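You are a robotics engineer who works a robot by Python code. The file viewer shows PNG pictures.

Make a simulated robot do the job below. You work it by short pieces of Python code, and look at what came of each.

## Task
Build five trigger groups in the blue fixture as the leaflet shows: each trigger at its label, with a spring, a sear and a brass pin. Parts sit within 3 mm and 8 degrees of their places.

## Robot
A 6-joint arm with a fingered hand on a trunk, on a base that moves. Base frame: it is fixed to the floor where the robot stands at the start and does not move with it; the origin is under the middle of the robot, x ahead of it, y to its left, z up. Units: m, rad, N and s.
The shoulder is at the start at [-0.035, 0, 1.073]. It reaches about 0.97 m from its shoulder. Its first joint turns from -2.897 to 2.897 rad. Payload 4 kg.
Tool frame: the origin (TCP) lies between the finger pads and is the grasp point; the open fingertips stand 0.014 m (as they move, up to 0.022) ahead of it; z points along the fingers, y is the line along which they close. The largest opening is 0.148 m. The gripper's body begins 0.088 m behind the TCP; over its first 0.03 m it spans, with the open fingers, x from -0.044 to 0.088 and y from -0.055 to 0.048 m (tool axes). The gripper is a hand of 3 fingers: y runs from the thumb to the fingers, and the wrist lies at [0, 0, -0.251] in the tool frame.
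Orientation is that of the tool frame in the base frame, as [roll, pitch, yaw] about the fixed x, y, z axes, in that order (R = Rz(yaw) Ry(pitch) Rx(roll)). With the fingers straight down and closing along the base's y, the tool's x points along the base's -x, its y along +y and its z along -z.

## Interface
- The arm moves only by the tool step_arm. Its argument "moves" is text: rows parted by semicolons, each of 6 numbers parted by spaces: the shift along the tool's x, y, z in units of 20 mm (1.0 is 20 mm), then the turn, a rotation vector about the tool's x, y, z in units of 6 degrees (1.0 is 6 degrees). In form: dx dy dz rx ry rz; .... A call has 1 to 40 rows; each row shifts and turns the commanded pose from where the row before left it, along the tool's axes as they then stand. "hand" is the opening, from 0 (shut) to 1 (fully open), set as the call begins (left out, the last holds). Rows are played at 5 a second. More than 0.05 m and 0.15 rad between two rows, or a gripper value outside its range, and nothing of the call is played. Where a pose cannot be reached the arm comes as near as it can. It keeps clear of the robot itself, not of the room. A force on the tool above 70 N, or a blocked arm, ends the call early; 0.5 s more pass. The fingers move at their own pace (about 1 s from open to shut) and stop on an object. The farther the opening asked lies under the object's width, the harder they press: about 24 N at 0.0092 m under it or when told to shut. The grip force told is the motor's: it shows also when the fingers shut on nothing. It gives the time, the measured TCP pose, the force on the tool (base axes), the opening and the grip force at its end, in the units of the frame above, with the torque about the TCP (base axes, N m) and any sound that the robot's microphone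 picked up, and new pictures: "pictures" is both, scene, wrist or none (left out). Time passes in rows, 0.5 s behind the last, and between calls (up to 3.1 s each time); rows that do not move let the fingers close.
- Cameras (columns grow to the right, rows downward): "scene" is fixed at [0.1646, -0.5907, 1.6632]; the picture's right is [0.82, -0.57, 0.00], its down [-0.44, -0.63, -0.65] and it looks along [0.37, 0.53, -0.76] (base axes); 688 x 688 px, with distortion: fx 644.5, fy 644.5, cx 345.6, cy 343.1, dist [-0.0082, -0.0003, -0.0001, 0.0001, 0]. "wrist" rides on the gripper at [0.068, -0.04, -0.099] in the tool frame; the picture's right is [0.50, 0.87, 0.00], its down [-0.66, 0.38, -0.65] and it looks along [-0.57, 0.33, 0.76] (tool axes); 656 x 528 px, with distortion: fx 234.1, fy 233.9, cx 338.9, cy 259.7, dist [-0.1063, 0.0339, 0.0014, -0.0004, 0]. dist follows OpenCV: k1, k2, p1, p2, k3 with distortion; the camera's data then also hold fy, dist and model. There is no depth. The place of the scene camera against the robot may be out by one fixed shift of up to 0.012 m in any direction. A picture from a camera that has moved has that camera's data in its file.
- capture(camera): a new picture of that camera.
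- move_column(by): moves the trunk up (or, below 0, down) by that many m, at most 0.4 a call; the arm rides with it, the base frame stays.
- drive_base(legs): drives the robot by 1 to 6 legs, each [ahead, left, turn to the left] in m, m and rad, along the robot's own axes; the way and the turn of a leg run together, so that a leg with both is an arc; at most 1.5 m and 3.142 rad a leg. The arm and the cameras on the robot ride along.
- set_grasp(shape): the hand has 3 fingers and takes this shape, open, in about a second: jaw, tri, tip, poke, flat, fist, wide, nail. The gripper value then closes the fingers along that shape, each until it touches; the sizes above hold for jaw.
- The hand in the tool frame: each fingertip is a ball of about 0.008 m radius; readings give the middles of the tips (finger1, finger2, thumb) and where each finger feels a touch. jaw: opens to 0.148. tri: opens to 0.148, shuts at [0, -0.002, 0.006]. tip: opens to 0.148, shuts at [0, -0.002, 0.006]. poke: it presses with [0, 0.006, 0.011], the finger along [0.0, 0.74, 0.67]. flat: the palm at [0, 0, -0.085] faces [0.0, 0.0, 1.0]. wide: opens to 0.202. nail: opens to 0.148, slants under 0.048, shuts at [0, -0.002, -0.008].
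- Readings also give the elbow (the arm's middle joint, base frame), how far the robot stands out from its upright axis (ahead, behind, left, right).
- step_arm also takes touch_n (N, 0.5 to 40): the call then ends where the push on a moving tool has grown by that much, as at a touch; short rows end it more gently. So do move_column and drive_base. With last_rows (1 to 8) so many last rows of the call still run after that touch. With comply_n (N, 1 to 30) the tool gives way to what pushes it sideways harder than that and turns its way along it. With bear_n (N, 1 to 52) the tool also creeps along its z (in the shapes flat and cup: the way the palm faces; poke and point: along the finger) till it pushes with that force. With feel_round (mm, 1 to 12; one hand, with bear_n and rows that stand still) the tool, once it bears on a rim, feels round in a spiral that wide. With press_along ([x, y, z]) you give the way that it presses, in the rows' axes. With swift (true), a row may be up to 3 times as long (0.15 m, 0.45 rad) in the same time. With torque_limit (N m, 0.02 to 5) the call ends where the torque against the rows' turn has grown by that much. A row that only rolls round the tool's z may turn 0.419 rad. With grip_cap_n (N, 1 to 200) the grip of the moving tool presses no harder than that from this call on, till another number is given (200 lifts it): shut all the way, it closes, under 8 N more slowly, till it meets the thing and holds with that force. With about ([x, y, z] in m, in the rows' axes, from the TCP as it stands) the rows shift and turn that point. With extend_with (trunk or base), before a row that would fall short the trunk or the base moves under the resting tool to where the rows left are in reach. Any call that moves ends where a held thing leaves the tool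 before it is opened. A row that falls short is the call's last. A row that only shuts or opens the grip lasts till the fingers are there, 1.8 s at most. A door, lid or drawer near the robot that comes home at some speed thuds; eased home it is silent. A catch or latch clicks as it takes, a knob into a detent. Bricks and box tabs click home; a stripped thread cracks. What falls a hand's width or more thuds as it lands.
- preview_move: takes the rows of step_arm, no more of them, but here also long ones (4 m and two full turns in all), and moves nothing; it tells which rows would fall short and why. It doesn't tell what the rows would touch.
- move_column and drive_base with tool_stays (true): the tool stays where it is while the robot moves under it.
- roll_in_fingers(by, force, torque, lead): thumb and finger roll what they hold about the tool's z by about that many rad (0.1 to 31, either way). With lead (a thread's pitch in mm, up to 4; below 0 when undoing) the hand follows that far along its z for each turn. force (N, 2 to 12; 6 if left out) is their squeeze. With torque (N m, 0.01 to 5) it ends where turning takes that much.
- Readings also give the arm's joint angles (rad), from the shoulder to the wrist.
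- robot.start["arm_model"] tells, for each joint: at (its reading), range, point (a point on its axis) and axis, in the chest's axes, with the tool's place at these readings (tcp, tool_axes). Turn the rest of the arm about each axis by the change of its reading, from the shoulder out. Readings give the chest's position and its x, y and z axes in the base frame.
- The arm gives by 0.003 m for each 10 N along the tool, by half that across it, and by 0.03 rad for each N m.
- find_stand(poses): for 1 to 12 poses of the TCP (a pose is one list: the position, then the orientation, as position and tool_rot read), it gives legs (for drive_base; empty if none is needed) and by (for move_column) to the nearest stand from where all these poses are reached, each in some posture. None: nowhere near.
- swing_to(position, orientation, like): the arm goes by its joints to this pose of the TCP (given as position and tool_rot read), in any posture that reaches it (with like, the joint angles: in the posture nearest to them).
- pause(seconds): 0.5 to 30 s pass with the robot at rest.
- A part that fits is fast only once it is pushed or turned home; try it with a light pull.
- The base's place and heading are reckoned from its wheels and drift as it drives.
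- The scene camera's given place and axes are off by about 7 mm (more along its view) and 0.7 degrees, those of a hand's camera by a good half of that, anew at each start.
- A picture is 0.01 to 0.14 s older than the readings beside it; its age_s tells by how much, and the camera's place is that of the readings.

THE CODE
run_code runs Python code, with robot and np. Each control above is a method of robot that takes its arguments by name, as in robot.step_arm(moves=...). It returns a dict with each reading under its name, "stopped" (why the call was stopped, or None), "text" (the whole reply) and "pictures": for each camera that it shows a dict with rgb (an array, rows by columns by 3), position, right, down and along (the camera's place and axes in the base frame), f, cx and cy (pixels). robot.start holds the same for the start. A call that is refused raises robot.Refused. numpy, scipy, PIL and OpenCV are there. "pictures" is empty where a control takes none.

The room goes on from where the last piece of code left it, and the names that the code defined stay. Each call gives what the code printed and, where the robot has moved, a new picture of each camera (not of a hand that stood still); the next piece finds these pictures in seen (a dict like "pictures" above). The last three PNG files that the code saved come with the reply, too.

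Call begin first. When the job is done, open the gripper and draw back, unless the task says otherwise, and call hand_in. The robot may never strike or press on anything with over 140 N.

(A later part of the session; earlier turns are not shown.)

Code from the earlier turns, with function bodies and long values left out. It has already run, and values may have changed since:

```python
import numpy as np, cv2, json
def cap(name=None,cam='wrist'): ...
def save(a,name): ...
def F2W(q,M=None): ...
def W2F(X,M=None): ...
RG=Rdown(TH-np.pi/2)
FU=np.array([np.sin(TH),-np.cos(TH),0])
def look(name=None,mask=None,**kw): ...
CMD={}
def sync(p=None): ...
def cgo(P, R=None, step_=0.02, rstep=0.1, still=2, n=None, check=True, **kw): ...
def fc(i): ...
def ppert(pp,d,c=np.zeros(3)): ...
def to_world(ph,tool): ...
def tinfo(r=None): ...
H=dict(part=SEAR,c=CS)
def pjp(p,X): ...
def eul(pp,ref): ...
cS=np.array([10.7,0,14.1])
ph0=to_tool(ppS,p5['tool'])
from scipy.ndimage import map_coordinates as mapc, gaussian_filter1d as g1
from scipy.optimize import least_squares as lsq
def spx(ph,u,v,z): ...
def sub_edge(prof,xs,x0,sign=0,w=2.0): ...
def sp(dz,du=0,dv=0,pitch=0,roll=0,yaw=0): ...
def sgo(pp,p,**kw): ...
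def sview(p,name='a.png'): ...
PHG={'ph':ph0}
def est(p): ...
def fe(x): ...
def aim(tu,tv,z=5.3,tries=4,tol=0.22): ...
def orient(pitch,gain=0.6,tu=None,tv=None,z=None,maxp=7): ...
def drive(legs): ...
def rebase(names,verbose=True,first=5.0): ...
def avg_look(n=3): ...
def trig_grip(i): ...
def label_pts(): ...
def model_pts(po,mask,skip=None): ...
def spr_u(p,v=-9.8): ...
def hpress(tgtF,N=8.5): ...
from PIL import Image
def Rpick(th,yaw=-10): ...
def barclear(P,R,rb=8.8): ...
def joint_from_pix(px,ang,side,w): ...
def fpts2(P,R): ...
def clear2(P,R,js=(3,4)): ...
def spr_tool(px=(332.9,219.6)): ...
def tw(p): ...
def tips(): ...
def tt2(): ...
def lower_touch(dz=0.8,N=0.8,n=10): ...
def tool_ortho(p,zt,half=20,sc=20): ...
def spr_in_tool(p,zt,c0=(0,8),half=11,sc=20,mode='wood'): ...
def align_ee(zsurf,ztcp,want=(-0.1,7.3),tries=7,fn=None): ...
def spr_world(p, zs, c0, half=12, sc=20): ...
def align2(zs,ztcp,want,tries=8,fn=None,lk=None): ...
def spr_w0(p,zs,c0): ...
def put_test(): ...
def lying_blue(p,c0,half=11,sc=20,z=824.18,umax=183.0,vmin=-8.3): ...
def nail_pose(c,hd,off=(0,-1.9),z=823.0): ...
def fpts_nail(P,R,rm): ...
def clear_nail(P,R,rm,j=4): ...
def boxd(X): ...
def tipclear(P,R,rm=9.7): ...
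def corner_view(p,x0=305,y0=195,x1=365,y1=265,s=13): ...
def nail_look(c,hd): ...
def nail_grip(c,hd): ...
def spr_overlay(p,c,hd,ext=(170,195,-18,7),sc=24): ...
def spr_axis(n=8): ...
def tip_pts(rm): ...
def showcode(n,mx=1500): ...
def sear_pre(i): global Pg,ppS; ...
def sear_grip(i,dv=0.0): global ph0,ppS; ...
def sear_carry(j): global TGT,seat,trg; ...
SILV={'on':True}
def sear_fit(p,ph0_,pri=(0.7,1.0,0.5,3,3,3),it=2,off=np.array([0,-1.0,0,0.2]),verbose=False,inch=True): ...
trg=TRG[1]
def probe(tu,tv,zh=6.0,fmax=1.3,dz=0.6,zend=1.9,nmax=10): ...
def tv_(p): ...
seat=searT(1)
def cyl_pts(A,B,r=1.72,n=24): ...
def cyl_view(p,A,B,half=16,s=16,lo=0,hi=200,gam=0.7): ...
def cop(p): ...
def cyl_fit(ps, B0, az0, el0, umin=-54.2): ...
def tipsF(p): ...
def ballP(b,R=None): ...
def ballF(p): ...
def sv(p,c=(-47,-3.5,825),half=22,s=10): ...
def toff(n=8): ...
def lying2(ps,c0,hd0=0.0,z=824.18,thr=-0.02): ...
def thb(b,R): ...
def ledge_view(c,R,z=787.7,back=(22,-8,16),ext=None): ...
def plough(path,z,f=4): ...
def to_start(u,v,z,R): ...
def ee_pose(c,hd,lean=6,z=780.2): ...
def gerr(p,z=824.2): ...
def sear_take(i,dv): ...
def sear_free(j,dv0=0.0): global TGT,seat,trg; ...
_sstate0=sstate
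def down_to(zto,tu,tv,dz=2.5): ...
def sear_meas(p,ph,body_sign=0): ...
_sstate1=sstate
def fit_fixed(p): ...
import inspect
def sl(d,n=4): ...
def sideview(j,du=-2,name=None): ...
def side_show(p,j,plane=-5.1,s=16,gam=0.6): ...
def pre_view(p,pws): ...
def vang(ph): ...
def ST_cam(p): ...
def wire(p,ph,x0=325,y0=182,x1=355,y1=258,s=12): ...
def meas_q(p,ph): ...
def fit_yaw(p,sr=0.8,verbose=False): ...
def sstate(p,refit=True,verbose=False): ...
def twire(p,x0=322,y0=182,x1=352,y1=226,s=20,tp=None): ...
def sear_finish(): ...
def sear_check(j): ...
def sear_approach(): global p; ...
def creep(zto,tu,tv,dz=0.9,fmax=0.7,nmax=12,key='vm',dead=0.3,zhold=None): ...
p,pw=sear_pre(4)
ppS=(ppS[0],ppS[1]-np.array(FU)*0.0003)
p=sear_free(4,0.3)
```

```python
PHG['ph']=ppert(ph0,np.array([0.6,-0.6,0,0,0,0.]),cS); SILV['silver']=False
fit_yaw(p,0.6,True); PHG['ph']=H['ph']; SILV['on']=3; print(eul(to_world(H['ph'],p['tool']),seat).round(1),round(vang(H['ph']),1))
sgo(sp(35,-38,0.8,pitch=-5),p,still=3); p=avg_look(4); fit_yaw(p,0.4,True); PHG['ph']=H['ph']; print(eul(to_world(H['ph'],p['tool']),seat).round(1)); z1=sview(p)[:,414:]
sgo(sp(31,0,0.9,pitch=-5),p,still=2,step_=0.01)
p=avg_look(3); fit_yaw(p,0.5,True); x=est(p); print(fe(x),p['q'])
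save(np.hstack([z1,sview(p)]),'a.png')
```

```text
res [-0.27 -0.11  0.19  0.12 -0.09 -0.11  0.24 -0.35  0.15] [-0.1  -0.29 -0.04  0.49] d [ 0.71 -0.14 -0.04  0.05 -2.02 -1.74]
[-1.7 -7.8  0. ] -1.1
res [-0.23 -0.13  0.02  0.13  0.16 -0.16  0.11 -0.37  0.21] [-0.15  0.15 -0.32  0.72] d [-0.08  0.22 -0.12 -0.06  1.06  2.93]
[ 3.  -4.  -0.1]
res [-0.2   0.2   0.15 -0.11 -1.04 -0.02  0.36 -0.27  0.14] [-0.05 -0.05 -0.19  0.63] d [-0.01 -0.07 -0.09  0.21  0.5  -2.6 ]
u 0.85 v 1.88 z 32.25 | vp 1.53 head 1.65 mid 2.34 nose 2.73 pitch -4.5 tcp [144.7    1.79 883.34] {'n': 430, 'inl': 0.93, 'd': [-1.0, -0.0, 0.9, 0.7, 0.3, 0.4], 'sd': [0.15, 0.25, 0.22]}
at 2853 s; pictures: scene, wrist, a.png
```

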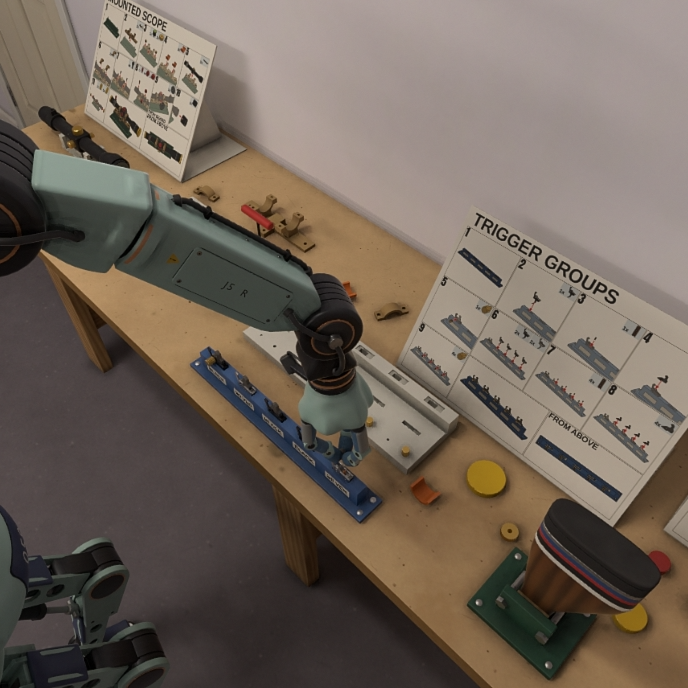

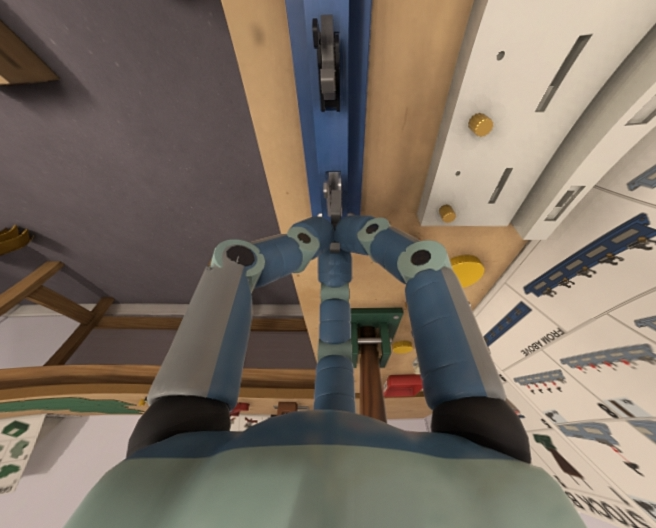

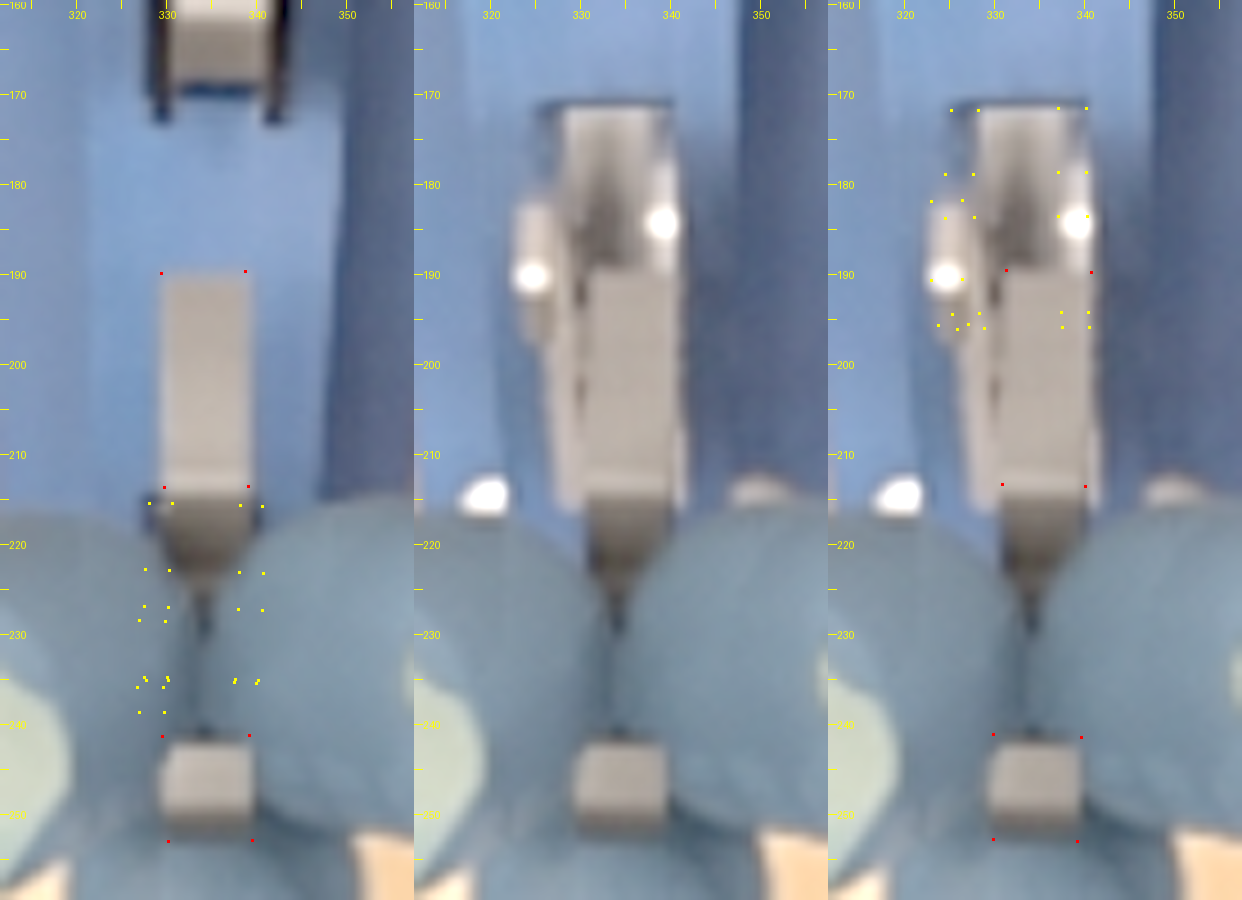

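```python
def fit_yaw_s(p,sr=0.4,verbose=False):
    base=PHG['ph']; ph=H['ph']
    im=p['rgb'][150:290,300:370].astype(float); lum=im.mean(2); red=(im[...,0]-im[...,2])/(lum+20)*100; xs=np.arange(20,58,0.2); ys=np.arange(20,120,0.2)
    front=pjp(p,trg[0]@np.array([-13.8,0,0])/1000+trg[1])[0][1]
    for it in range(3):
        S,Rw=meas_q(p,ph); off=np.array([0,-1.0,0,0.2]); T=[list(s)+[0.6] for s in S[10:]]
        for (u,z) in [(-2.0,4.4)]:
            c=spx(ph,u,0,z); pr=np.mean([mapc(lum,[np.full_like(xs,y),xs],order=3) for y in c[1]-150+np.arange(0.3,2.4)],0)
            for v in (-2.62,2.62):
                e=spx(ph,u,v,z); x,g=sub_edge(pr,xs,e[0]-300,sign=np.sign(v),w=2.0); T.append([u,v,z,x+300,g*0.8,0.0])
        c=spx(ph,-13.2,0,-2.7); over=front-c[1]
        if over>1.0:
            pr=np.mean([mapc(red,[np.full_like(xs,y),xs],order=3) for y in c[1]-150+np.arange(-0.5,0.6)],0)
            for v in (-2.62,2.62):
                e=spx(ph,-13.2,v,-2.7); x,g=sub_edge(pr,xs,e[0]-300,sign=-np.sign(v),w=3.0); T.append([-13.2,v,-2.7,x+300,g*(0.6 if v<0 else 1),0.6])
        else: Rw[0,4]=0
        T=np.array(T); w=np.clip(T[:,4]/6,0,1); w[0]*=0.5
        def res(d):
            q=ppert(base,d,cS)
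            a=np.array([spx(q,*s[:3])[0]-s[3] for s in T])+np.sign(T[:,1])*T[:,5]; b=np.array([spx(q,*s[:3])[1]-s[3] for s in Rw])-off
            return np.r_[a/0.25*w,b/0.4*np.clip(Rw[:,4]/4,0,1),d[0]/0.6,d[1]/1.5,(d[2]-SILV.get('dz',0))/0.3,d[3]/sr,d[4]/2.0,d[5]/2.5]
        s=lsq(res,np.zeros(6),loss='soft_l1'); d=s.x; ph=ppert(base,d,cS)
    if verbose: print('over %.1f'%over,'res',(s.fun[:len(T)]*0.25).round(2),w.round(1),(s.fun[len(T):len(T)+4]*0.4).round(2),'d',d.round(2))
    H['ph']=ph; SILV['d']=d
def sstate(p,refit=True,verbose=False):
    if refit and SILV['on']==2: fit_fixed(p); return _sstate0(p,False)
    if refit and SILV['on']==3: (fit_yaw_s if SILV.get('silver') else fit_yaw)(p); return _sstate0(p,False)
    return _sstate1(p,refit,verbose)
PHG['ph']=ppert(PHG['ph'],np.array([0,-0.1,0,0,0,-1.6]),cS); SILV['silver']=True
fit_yaw_s(p,verbose=True); x=est(p); print(fe(x),eul(to_world(H['ph'],p['tool']),seat).round(1))
p,x=orient(-5,gain=0.6,tu=0,tv=1.0,z=29); fit_yaw_s(p,verbose=True); z1=sview(p)[:,414:]
p,x=orient(-5,gain=0.5,tu=0,tv=1.0,z=28); fit_yaw_s(p,verbose=True)
save(np.hstack([z1,sview(p)]),'a.png')
```

```text
over -20.9 res [-0.05  0.29 -0.31  0.1   0.22 -0.71] [0.5 1.  1.  1.  1.  1. ] [-0.   -0.13 -0.16  0.6 ] d [-0.07 -0.   -0.06  0.1   0.78 -0.74]
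u 0.71 v 1.81 z 32.25 | vp 1.48 head 1.63 mid 2.22 nose 2.56 pitch -4.2 tcp [144.7    1.79 883.34] [-2.4 -4.2  0.3]
orient u 0.40 v 0.10 z 30.64 | vp 0.07 head 0.09 mid 0.12 nose 0.14 pitch -5.8 tcp [143.9    0.31 881.63] [-0.2 -5.8 -0. ] [-2.51 -0.32]
over -19.7 res [-0.02  0.11 -0.43  0.18  0.45 -1.16] [0.5 1.  1.  1.  1.  1. ] [-0.   -0.19 -0.08  0.61] d [-0.15 -0.   -0.08  0.03  0.2   0.16]
orient u -0.48 v 1.04 z 29.55 | vp 1.15 head 1.09 mid 0.91 nose 0.81 pitch -4.8 tcp [143.36   1.38 880.61] [ 0.8 -4.8 -0. ] [-2.49 -0.12]
over -17.4 res [-0.02  0.1  -0.4   0.17  0.3  -0.37] [0.5 1.  1.  1.  1.  1. ] [-0.   -0.14 -0.11  0.51] d [-0.14 -0.06 -0.07  0.02  0.42  0.54]
at 2855 s; pictures: scene, wrist, a.png
```

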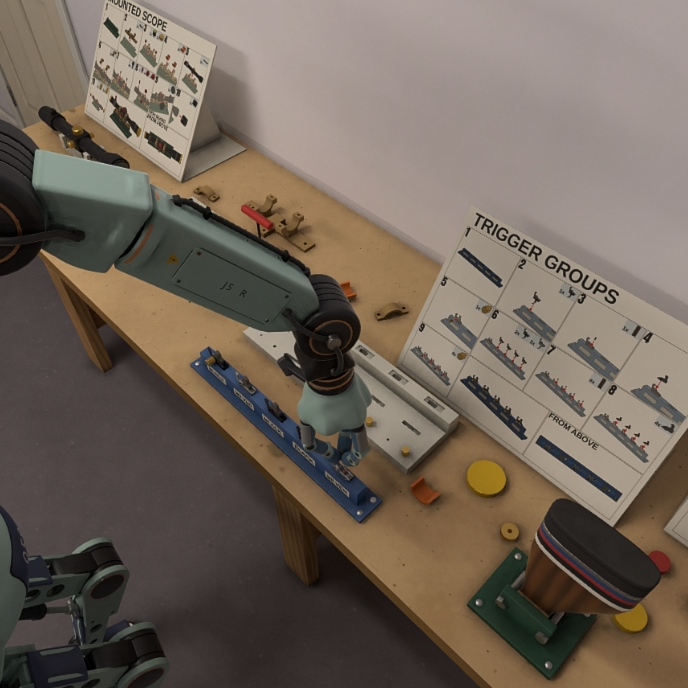

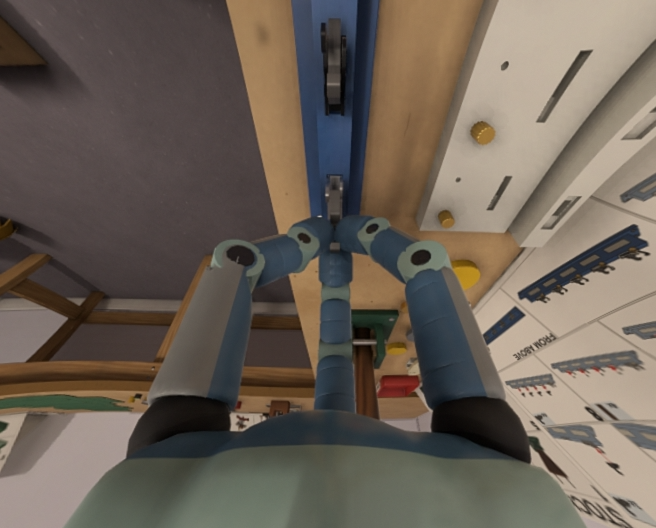

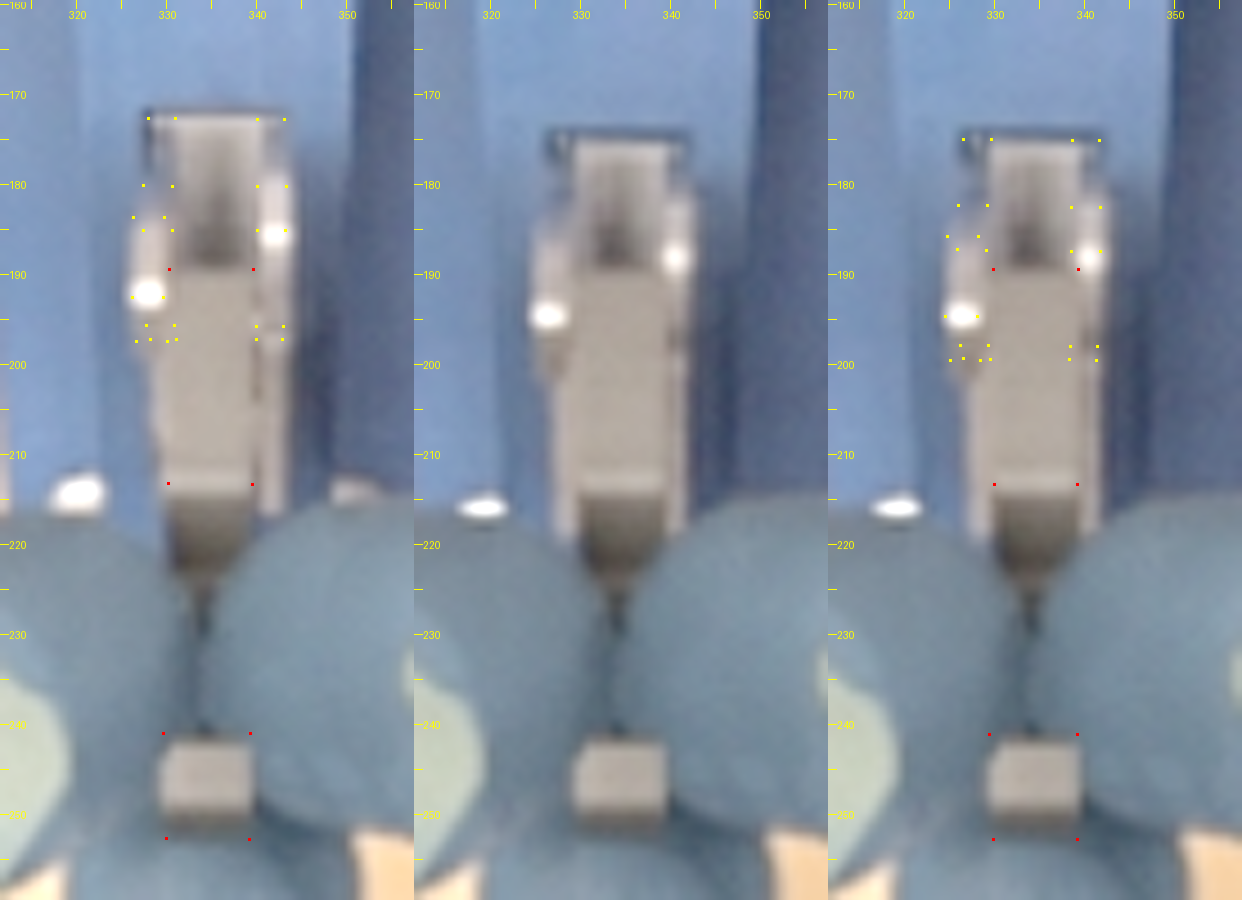

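```python
ok=down_to(14.2,0,1.0,dz=3)
p=avg_look(3); x=est(p); print(ok,fe(x),SILV['d'].round(2),tinfo()); save(sview(p),'a.png')
```

```text
down True u 0.09 v 0.64 z 26.66 | vp 0.35 head 0.45 mid 1.01 nose 1.33 pitch -5.5 tcp [143.77   0.63 877.7 ] [-2.1 -5.5  0.4]
down True u 0.21 v 0.39 z 23.65 | vp 0.12 head 0.22 mid 0.75 nose 1.06 pitch -5.2 tcp [143.94   0.35 874.67] [-2.1 -5.2  0.4]
down True u 0.25 v 0.63 z 20.65 | vp 0.77 head 0.71 mid 0.47 nose 0.34 pitch -5.0 tcp [144.05   0.48 871.66] [ 0.9 -5.  -0.1]
down True u -0.19 v 0.59 z 16.96 | vp 0.60 head 0.59 mid 0.57 nose 0.56 pitch -5.2 tcp [143.52   0.38 867.98] [ 0.1 -5.2 -0. ]
down True u 0.61 v 1.38 z 14.46 | vp 2.08 head 1.76 mid 0.52 nose -0.19 pitch -5.4 tcp [144.27   1.47 865.43] [ 5.  -5.4 -0.7]
True u 0.55 v 1.35 z 14.43 | vp 1.98 head 1.71 mid 0.57 nose -0.08 pitch -5.2 tcp [144.27   1.48 865.44] [-0.11  0.58 -0.05 -0.24 -0.02  4.3 ] t 2860.4 r [9.1 9.7 9.7] w 3.0 gf 3.9 touch [[3.1, 2.2, 6.1], [-2.6, 2.9, 7.0], [0.1, -2.8, 5.1]]
at 2860 s; pictures: scene, wrist, a.png
```

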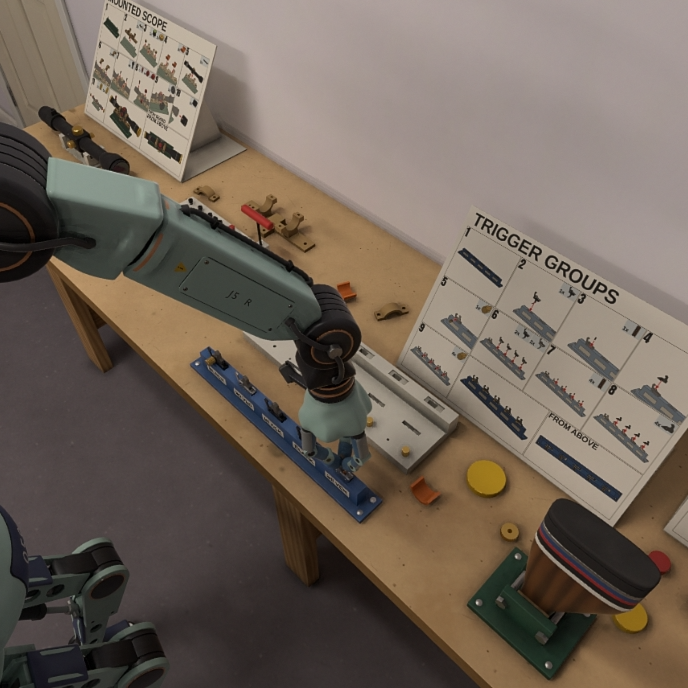

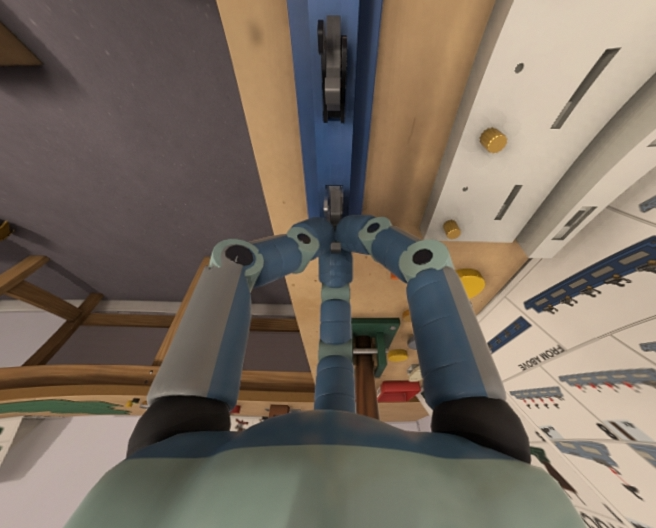

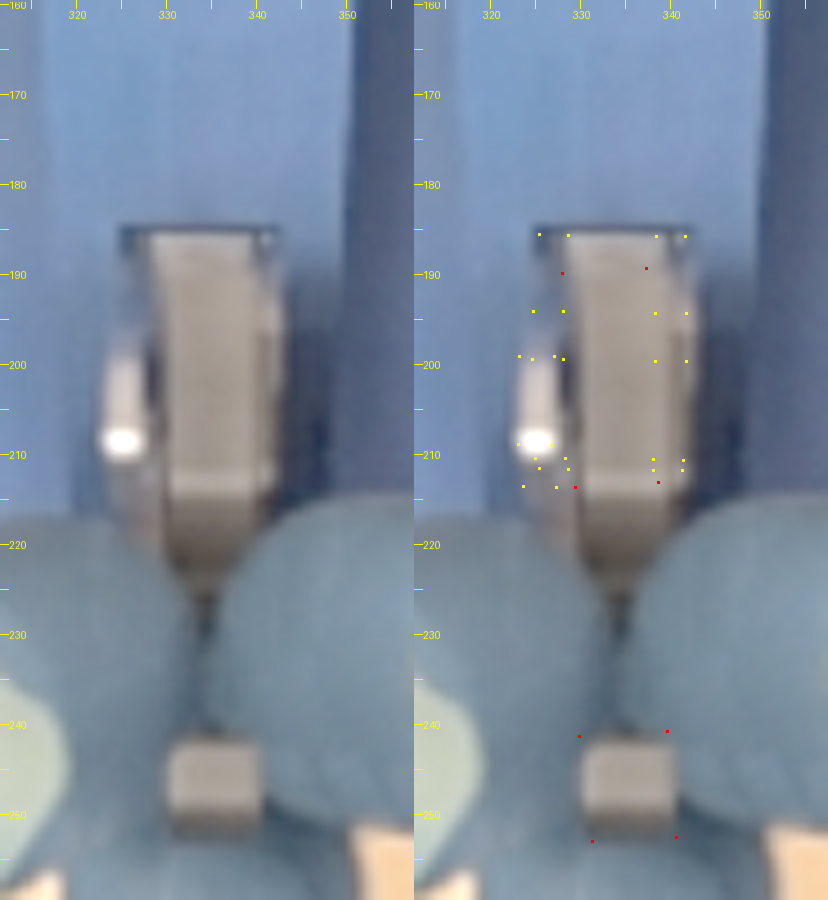

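```python
def fit_yaw_s(p,sr=0.4,verbose=False):
    base=PHG['ph']; ph=H['ph']
    im=p['rgb'][150:290,300:370].astype(float); lum=im.mean(2); red=(im[...,0]-im[...,2])/(lum+20)*100; xs=np.arange(20,58,0.2); ys=np.arange(20,120,0.2)
    front=pjp(p,trg[0]@np.array([-13.8,0,0])/1000+trg[1])[0][1]
    for it in range(3):
        S,Rw=meas_q(p,ph); off=np.array([0,-1.0,0,0.2]); T=[list(s)+[0.6] for s in S[10:]]
        c=spx(ph,-3.3,0,4.15); y0=Rw[1,3]-150; hp=lambda ch,yy:np.mean([mapc(ch,[np.full_like(xs,y),xs],order=3) for y in yy],0)
        a_=hp(lum,[y0-1.8,y0-1.2]); b_=hp(lum,[y0+1.2,y0+1.8]); g=np.clip((a_-b_)/(a_+b_+10),-0.02,None)
        m=np.abs(xs+300-c[0])<3; top=np.median(g[m]); g=np.clip(g/max(top,0.02),-0.2,1.1)
        box=np.convolve(g,np.ones(47)/47,'same'); i=np.argmax(np.where(m,box,-9)); ww=np.clip(box-box[i]+0.04,0,None)*m; xc=ww@xs/ww.sum()
        T.append([-3.3,0,4.15,xc+300,8.0*(top>0.05),0.0]); SILV['g']=g
        c=spx(ph,-13.2,0,-2.7); over=front-c[1]
        if over>1.0:
            pr=hp(red,c[1]-150+np.arange(-0.5,0.6))
            for v in (-2.62,2.62):
                e=spx(ph,-13.2,v,-2.7); x,g=sub_edge(pr,xs,e[0]-300,sign=-np.sign(v),w=3.0); T.append([-13.2,v,-2.7,x+300,g*(0.6 if v<0 else 1),0.6])
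        else: Rw[0,4]=0
        T=np.array(T); w=np.clip(T[:,4]/6,0,1.3); w[0]*=0.5; w[:4]=np.minimum(w[:4],1)
        def res(d):
            q=ppert(base,d,cS)
            a=np.array([spx(q,*s[:3])[0]-s[3] for s in T])+np.sign(T[:,1])*T[:,5]; b=np.array([spx(q,*s[:3])[1]-s[3] for s in Rw])-off
            return np.r_[a/0.25*w,b/0.4*np.clip(Rw[:,4]/4,0,1),d[0]/0.6,d[1]/1.5,(d[2]-SILV.get('dz',0))/0.3,d[3]/sr,d[4]/2.0,d[5]/2.5]
        s=lsq(res,np.zeros(6),loss='soft_l1'); d=s.x; ph=ppert(base,d,cS)
    if verbose: print('over %.1f'%over,'xc %.2f top %.2f'%(xc+300,top),'res',(s.fun[:len(T)]*0.25).round(2),w.round(1),(s.fun[len(T):len(T)+4]*0.4).round(2),'d',d.round(2))
    H['ph']=ph; SILV['d']=d
fit_yaw_s(p,verbose=True); print(SILV['g'][30:125:5].round(1)); x=est(p); print(fe(x),eul(to_world(H['ph'],p['tool']),seat).round(1))
save(sview(p),'a.png')
```

```text
over -7.0 xc 336.32 top 0.26 res [ 0.19  0.05 -0.33  0.11 -0.05] [0.6 1.  1.  1.  1.3] [ 0.   -0.13 -0.04  0.25] d [-0.07  0.51 -0.06  0.09 -0.13 -1.07]
[ 0.1  0.2  0.4  0.3  0.7  1.1  1.1  1.   1.   1.   1.   1.   1.   1.   1.1  1.1  1.   0.1 -0.1]
u 0.63 v 1.89 z 14.42 | vp 1.78 head 1.81 mid 2.04 nose 2.17 pitch -5.4 tcp [144.27   1.48 865.44] [-0.9 -5.4  0.2]
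at 2860 s; pictures: a.png
```

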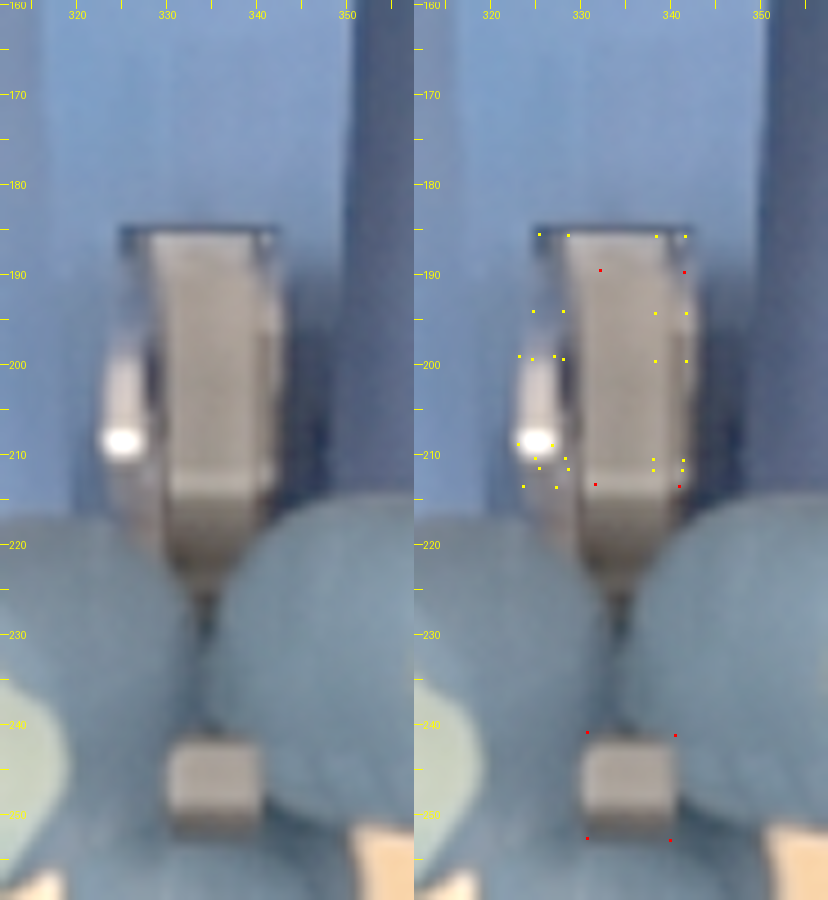

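```python
src=inspect.getsource(fit_yaw_s)
old="        T.append([-3.3,0,4.15,xc+300,8.0*(top>0.05),0.0])"
new="""        ic=int(np.argmin(np.abs(xs-xc))); il=ic
        while il>0 and g[il]>0.55: il-=1
        ir=ic
        while ir<len(xs)-1 and g[ir]>0.55: ir+=1
        c1,c2=xs[il]+4.75,xs[ir]-4.75
        dv0=np.mean([s[3]-spx(base,*s[:3])[0] for s in S[10:]]); cp=spx(base,-3.3,0,4.15)[0]+dv0-300
        xc=(c1+c2)/2 if abs(c1-c2)<1.0 else (c1 if abs(c1-cp)<abs(c2-cp) else c2); SILV['c']=(round(c1+300,2),round(c2+300,2),round(cp+300,2))
"""+old
assert old in src
exec(src.replace(old,new))
fit_yaw_s(p,verbose=True); print(SILV['c']); x=est(p); print(fe(x),eul(to_world(H['ph'],p['tool']),seat).round(1))
z1=sview(p)[:,414:]
x=aim(-0.2,0.0,z=13.6,tries=3,tol=0.35); p=avg_look(3); fit_yaw_s(p,verbose=True); x=est(p); print(fe(x),SILV['c'],eul(to_world(H['ph'],p['tool']),seat).round(1))
save(np.hstack([z1,sview(p)]),'a.png')
```

```text
over -7.0 xc 334.55 top 0.26 res [-0.02 -0.28 -0.11  0.31  0.08] [0.6 1.  1.  1.  1.3] [ 0.   -0.11 -0.02  0.21] d [-0.09  0.62 -0.05 -0.15 -0.09  3.08]
(np.float64(334.55), np.float64(337.85), np.float64(335.85))
u 0.60 v 1.53 z 14.43 | vp 1.99 head 1.79 mid 0.97 nose 0.49 pitch -5.3 tcp [144.27   1.48 865.44] [ 3.3 -5.3 -0.4]
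over -3.8 xc 335.65 top 0.26 res [ 0.07  0.02 -0.04 -0.01 -0.02] [0.6 1.  1.  1.  1.3] [ 0.   -0.14 -0.07  0.34] d [-0.1   0.4  -0.06  0.02 -0.08 -0.07]
u -1.02 v 0.07 z 13.46 | vp 0.09 head 0.08 mid 0.05 nose 0.04 pitch -5.4 tcp [142.63  -0.11 864.47] (np.float64(329.95), np.float64(335.65), np.float64(335.61)) [ 0.1 -5.4 -0. ]
at 2862 s; pictures: scene, wrist, a.png
```

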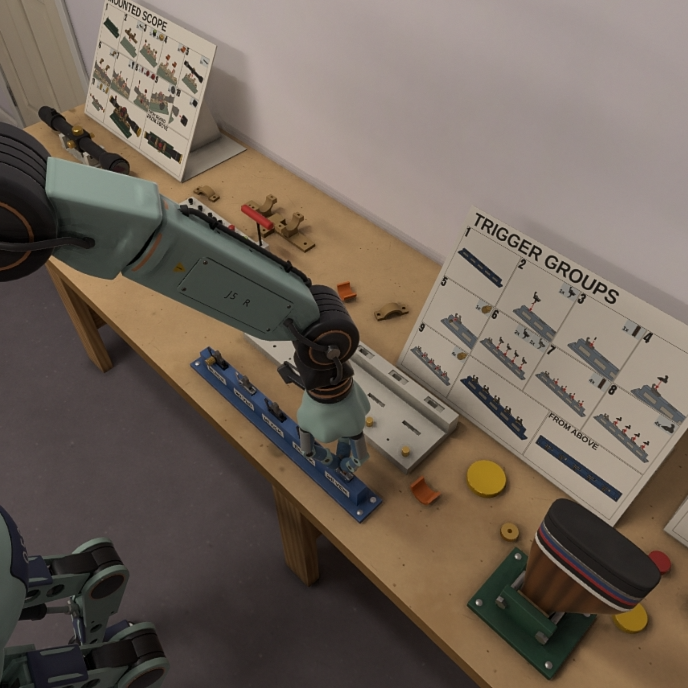

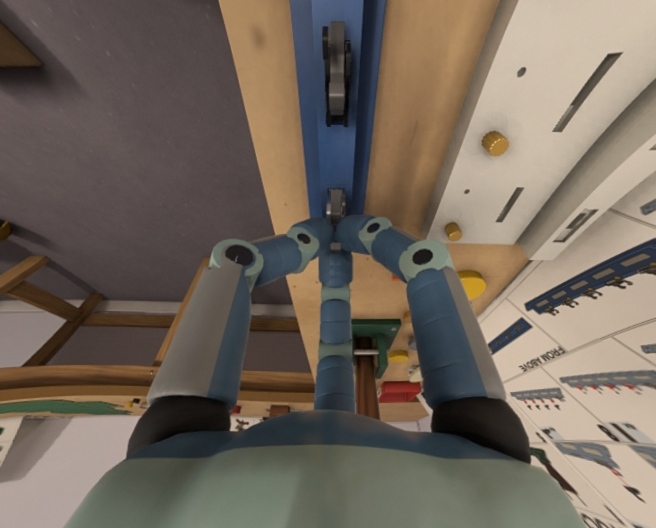

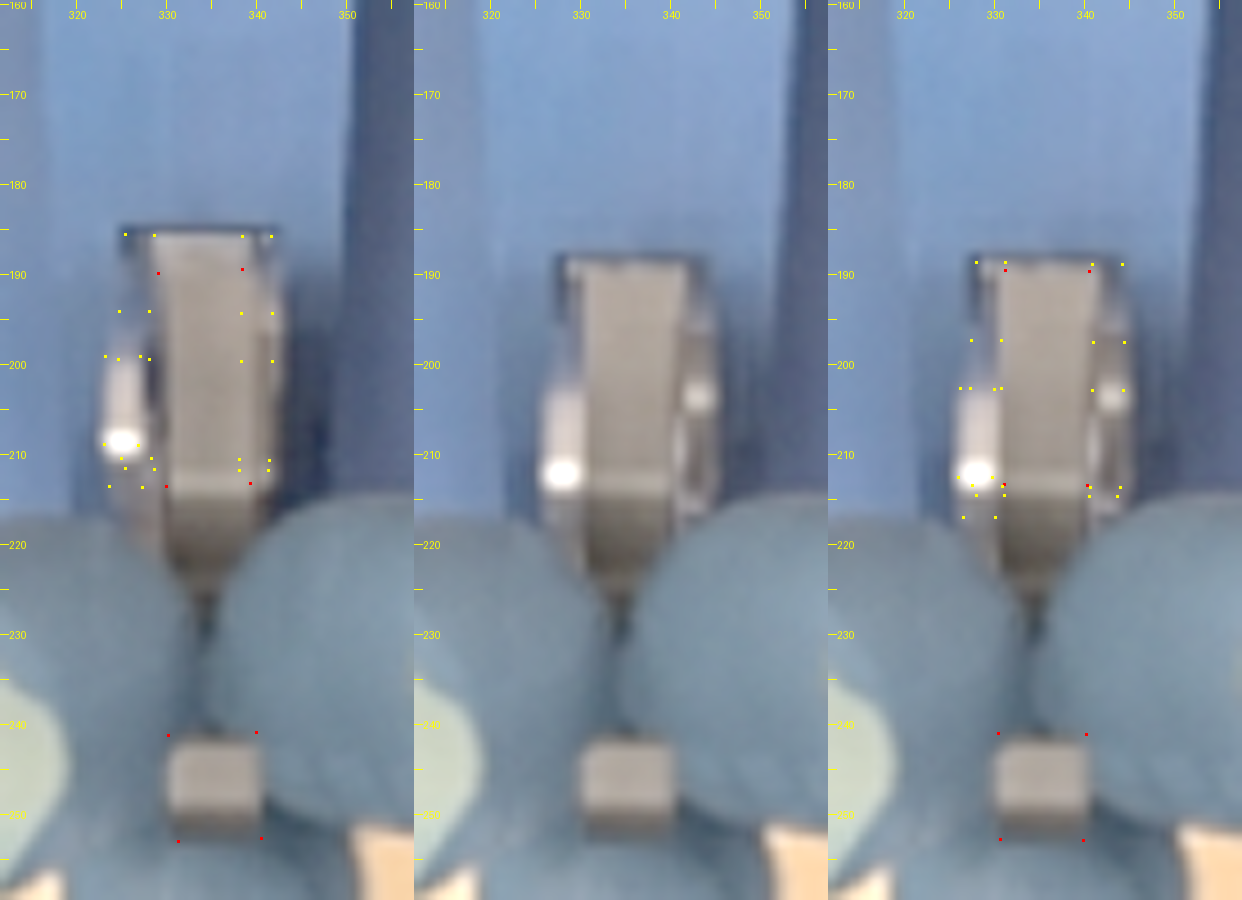

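```python
ok,p=creep(8.0,-0.3,0.05,zhold=(10.5,15),nmax=14); print(ok); fit_yaw_s(p,verbose=True); save(sview(p),'a.png')
```

```text
True u -0.22 z 13.47 vp -0.64 vm -0.03 vn 0.27 vh -0.55 pitch -5.1 tcp [143.51  -0.66 864.5 ] [ 0.1  0.  -0.1] [ 0.2 -2.2]
True u -0.59 z 11.87 vp -0.70 vm -0.52 vn -0.43 vh -0.68 pitch -5.4 tcp [143.07  -0.7  862.89] [ 0.1 -0.2 -0. ] [-0.1 -0.8]
True u -0.49 z 11.88 vp -0.71 vm -0.52 vn -0.43 vh -0.69 pitch -5.5 tcp [143.14  -0.7  862.9 ] [0.2 0.  0.1] [-0.2 -0.8]
True u -0.64 z 11.85 vp -0.62 vm -0.64 vn -0.65 vh -0.64 pitch -5.2 tcp [143.03  -0.69 862.9 ] [ 0.2  0.  -0.2] [ 0.1 -0.1]
True u -0.56 z 11.90 vp -1.00 vm -0.73 vn -0.60 vh -0.97 pitch -5.3 tcp [143.07  -0.68 862.9 ] [-0.2 -0.1  0.1] [ 0.  -1.1]
True u -0.04 z 11.90 vp -0.58 vm 0.42 vn 0.89 vh -0.41 pitch -5.8 tcp [143.6    0.23 862.95] [-0.3 -0.2 -0.3] [-0.5 -3.4]
True u -0.16 z 10.83 vp -0.27 vm 0.55 vn 0.94 vh -0.14 pitch -5.6 tcp [143.44   0.19 861.86] [ 0.2  0.2 -0.2] [-0.4 -2.8]
True u -0.03 z 10.91 vp 0.44 vm 0.31 vn 0.27 vh 0.38 pitch -5.6 tcp [143.46   0.19 861.86] [ 0.1 -0.2  0. ] [-0.3  0.2]
True u 0.06 z 9.83 vp 0.21 vm 0.38 vn 0.45 vh 0.25 pitch -3.1 tcp [143.92   0.16 860.81] [0.6 0.1 1.6] [ 2.1 -0.7]
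False
over -3.0 xc 335.70 top 0.35 res [ 0.24 -0.09  0.   -0.01 -0.02] [0.6 1.  1.  1.  1.3] [-0.    0.01 -0.32  0.18] d [ 0.31  0.27  0.06  0.03  2.14 -0.73]
at 2876 s; pictures: scene, wrist, a.png
```

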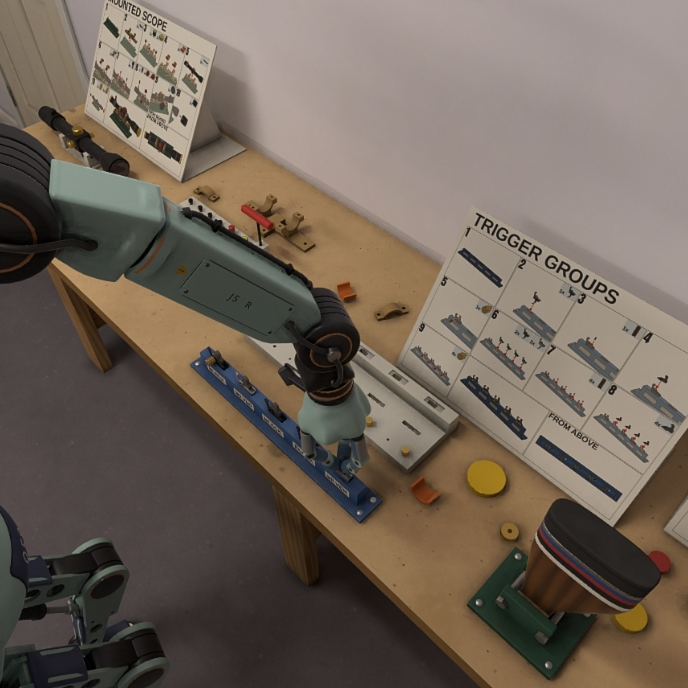

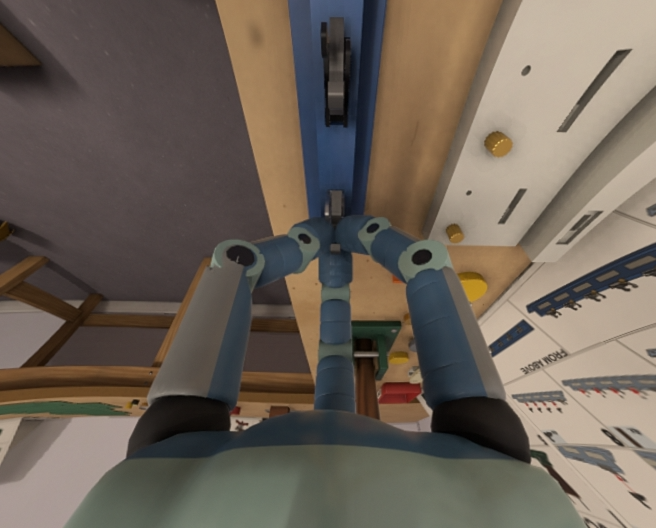

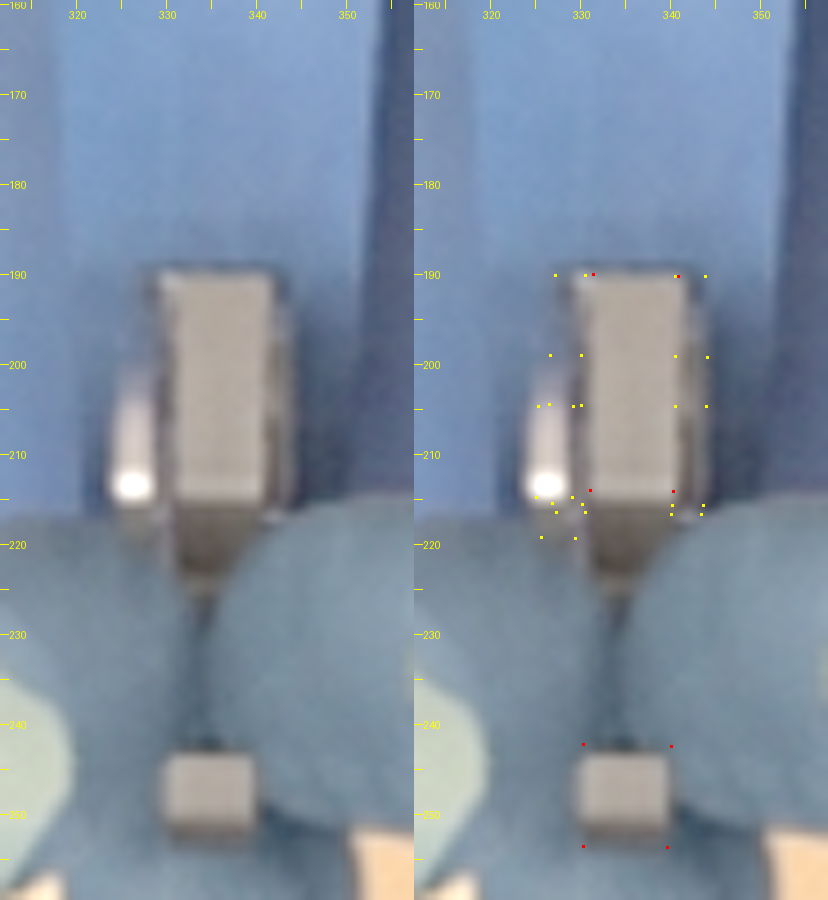

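```python
p,x,f=sl((0,-0.25,2.0)); print(fe(x),SILV['d'].round(2)); z1=sview(p)[:,414:]
ok,p=creep(8.0,-0.3,-0.45,zhold=(10.3,15),nmax=12); print(ok); fit_yaw_s(p,verbose=True); save(np.hstack([z1,sview(p)]),'a.png')
```

```text
(0, -0.25, 2.0) True u 0.82 v -0.35 z 11.16 pitch -5.7 tcp [144.29  -0.54 862.12] [-0.03 -0.11  0.13] [-2.45 -0.75]
u 0.82 v -0.35 z 11.16 | vp -0.32 head -0.32 mid -0.39 nose -0.44 pitch -5.7 tcp [144.29  -0.54 862.12] [-0.02  0.44 -0.05  0.02 -0.43  0.08]
True u 0.19 z 11.10 vp 0.43 vm -0.05 vn -0.28 vh 0.33 pitch -5.8 tcp [143.65   0.14 862.05] [-0.3 -0.1 -0.2] [-0.5  1.4]
True u 0.14 z 9.81 vp 0.06 vm -0.14 vn -0.21 vh -0.03 pitch -5.4 tcp [143.7    0.09 860.83] [-0.1  0.  -0.4] [-0.1  0.4]
True u -0.49 z 8.49 vp -0.73 vm -0.64 vn -0.60 vh -0.71 pitch -5.5 tcp [143.05  -0.51 859.51] [ 0.4  0.3 -0.1] [-0.3 -0.5]
True u -0.51 z 7.42 vp -0.63 vm -0.77 vn -0.83 vh -0.68 pitch -5.5 tcp [143.03  -0.51 858.44] [-0.   0.1 -0.2] [-0.2  0.2]
True
over 0.8 xc 334.95 top 0.26 res [ 0.04  0.15 -0.23  0.05 -0.03] [0.6 1.  1.  1.  1.3] [-0.   -0.26 -0.08  0.8 ] d [-0.02  0.07 -0.08  0.06 -0.2   0.24]
at 2885 s; pictures: scene, wrist, a.png
```

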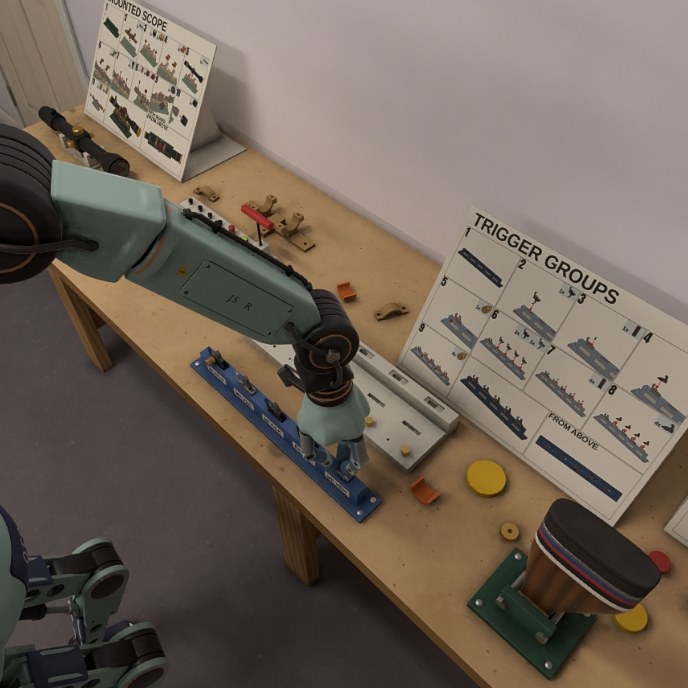

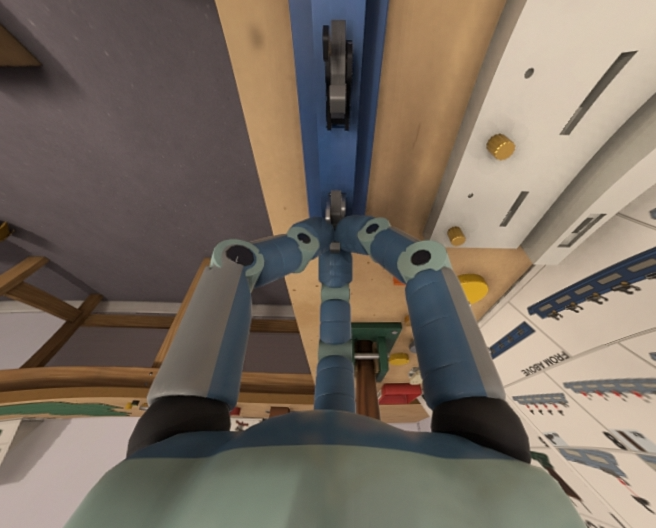

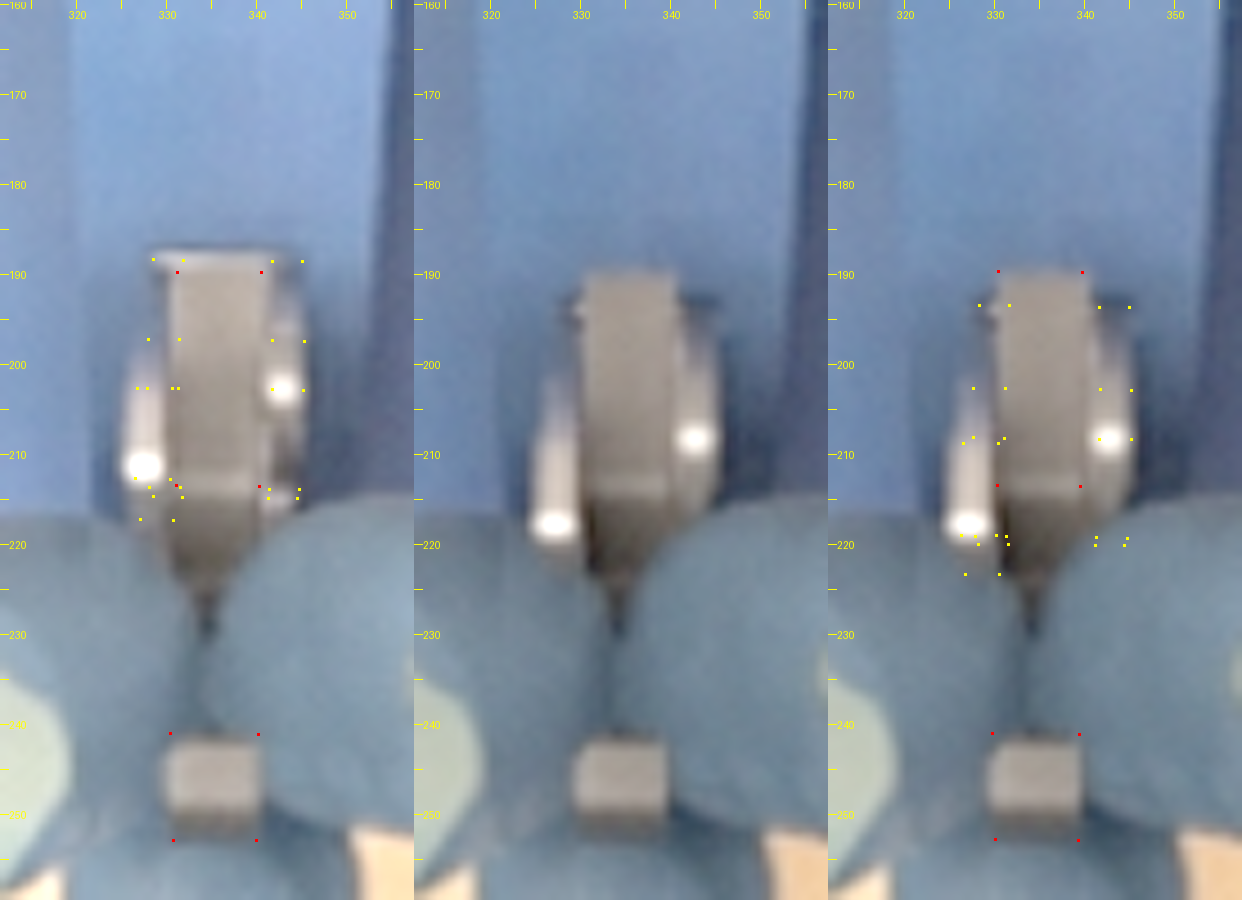

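```python
ims=[]
for k in range(3):
    p,x=orient(13,gain=0.2,tu=-0.4,tv=-0.1,z=6.8); print(SILV['d'].round(2),SILV['c'])
    if k>0: ims.append(sview(p)[:,414:])
x=aim(-0.5,-0.1,z=6.0,tries=4,tol=0.3); p=avg_look(3); fit_yaw_s(p,verbose=True); x=est(p); print(fe(x),SILV['c'])
save(np.hstack(ims+[sview(p)]),'a.png')
```

```text
orient u -0.33 v -0.44 z 8.03 | vp -0.51 head -0.48 mid -0.36 nose -0.29 pitch 1.5 tcp [146.17  -0.26 859.59] [-0.5  1.5 -0. ] [-0.87 -0.86]
[-0.13 -0.01 -0.09  0.04 -0.01 -0.12] (np.float64(334.95), np.float64(336.05), np.float64(334.88))
orient u 0.14 v -0.27 z 6.83 | vp -0.07 head -0.16 mid -0.52 nose -0.73 pitch 8.7 tcp [149.76   0.06 858.56] [1.4 8.7 0.1] [ 0.95 -0.81]
[-0.28  0.05 -0.11 -0.02  0.18  1.4 ] (np.float64(334.35), np.float64(335.45), np.float64(334.88))
orient u -0.60 v -0.15 z 6.60 | vp -0.27 head -0.18 mid -0.05 nose 0.03 pitch 12.5 tcp [150.55   0.12 858.29] [-0.7 12.5 -0.3] [ 1.85 -0.8 ]
[-0.13 -0.11 -0.11 -0.07 -0.67 -0.19] (np.float64(334.35), np.float64(335.45), np.float64(334.75))
over 3.4 xc 334.35 top 0.32 res [ 0.05 -0.06 -0.17  0.04  0.66  0.05 -0.26] [0.6 1.  1.  1.  1.3 1.3 1.3] [-0.65  0.27 -0.1   0.49] d [-0.13 -0.11 -0.1  -0.07 -0.66 -0.4 ]
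u -0.60 v -0.13 z 6.62 | vp -0.27 head -0.16 mid 0.01 nose 0.12 pitch 12.5 tcp [150.55   0.12 858.3 ] (np.float64(334.35), np.float64(335.45), np.float64(334.77))
at 2887 s; pictures: scene, wrist, a.png
```

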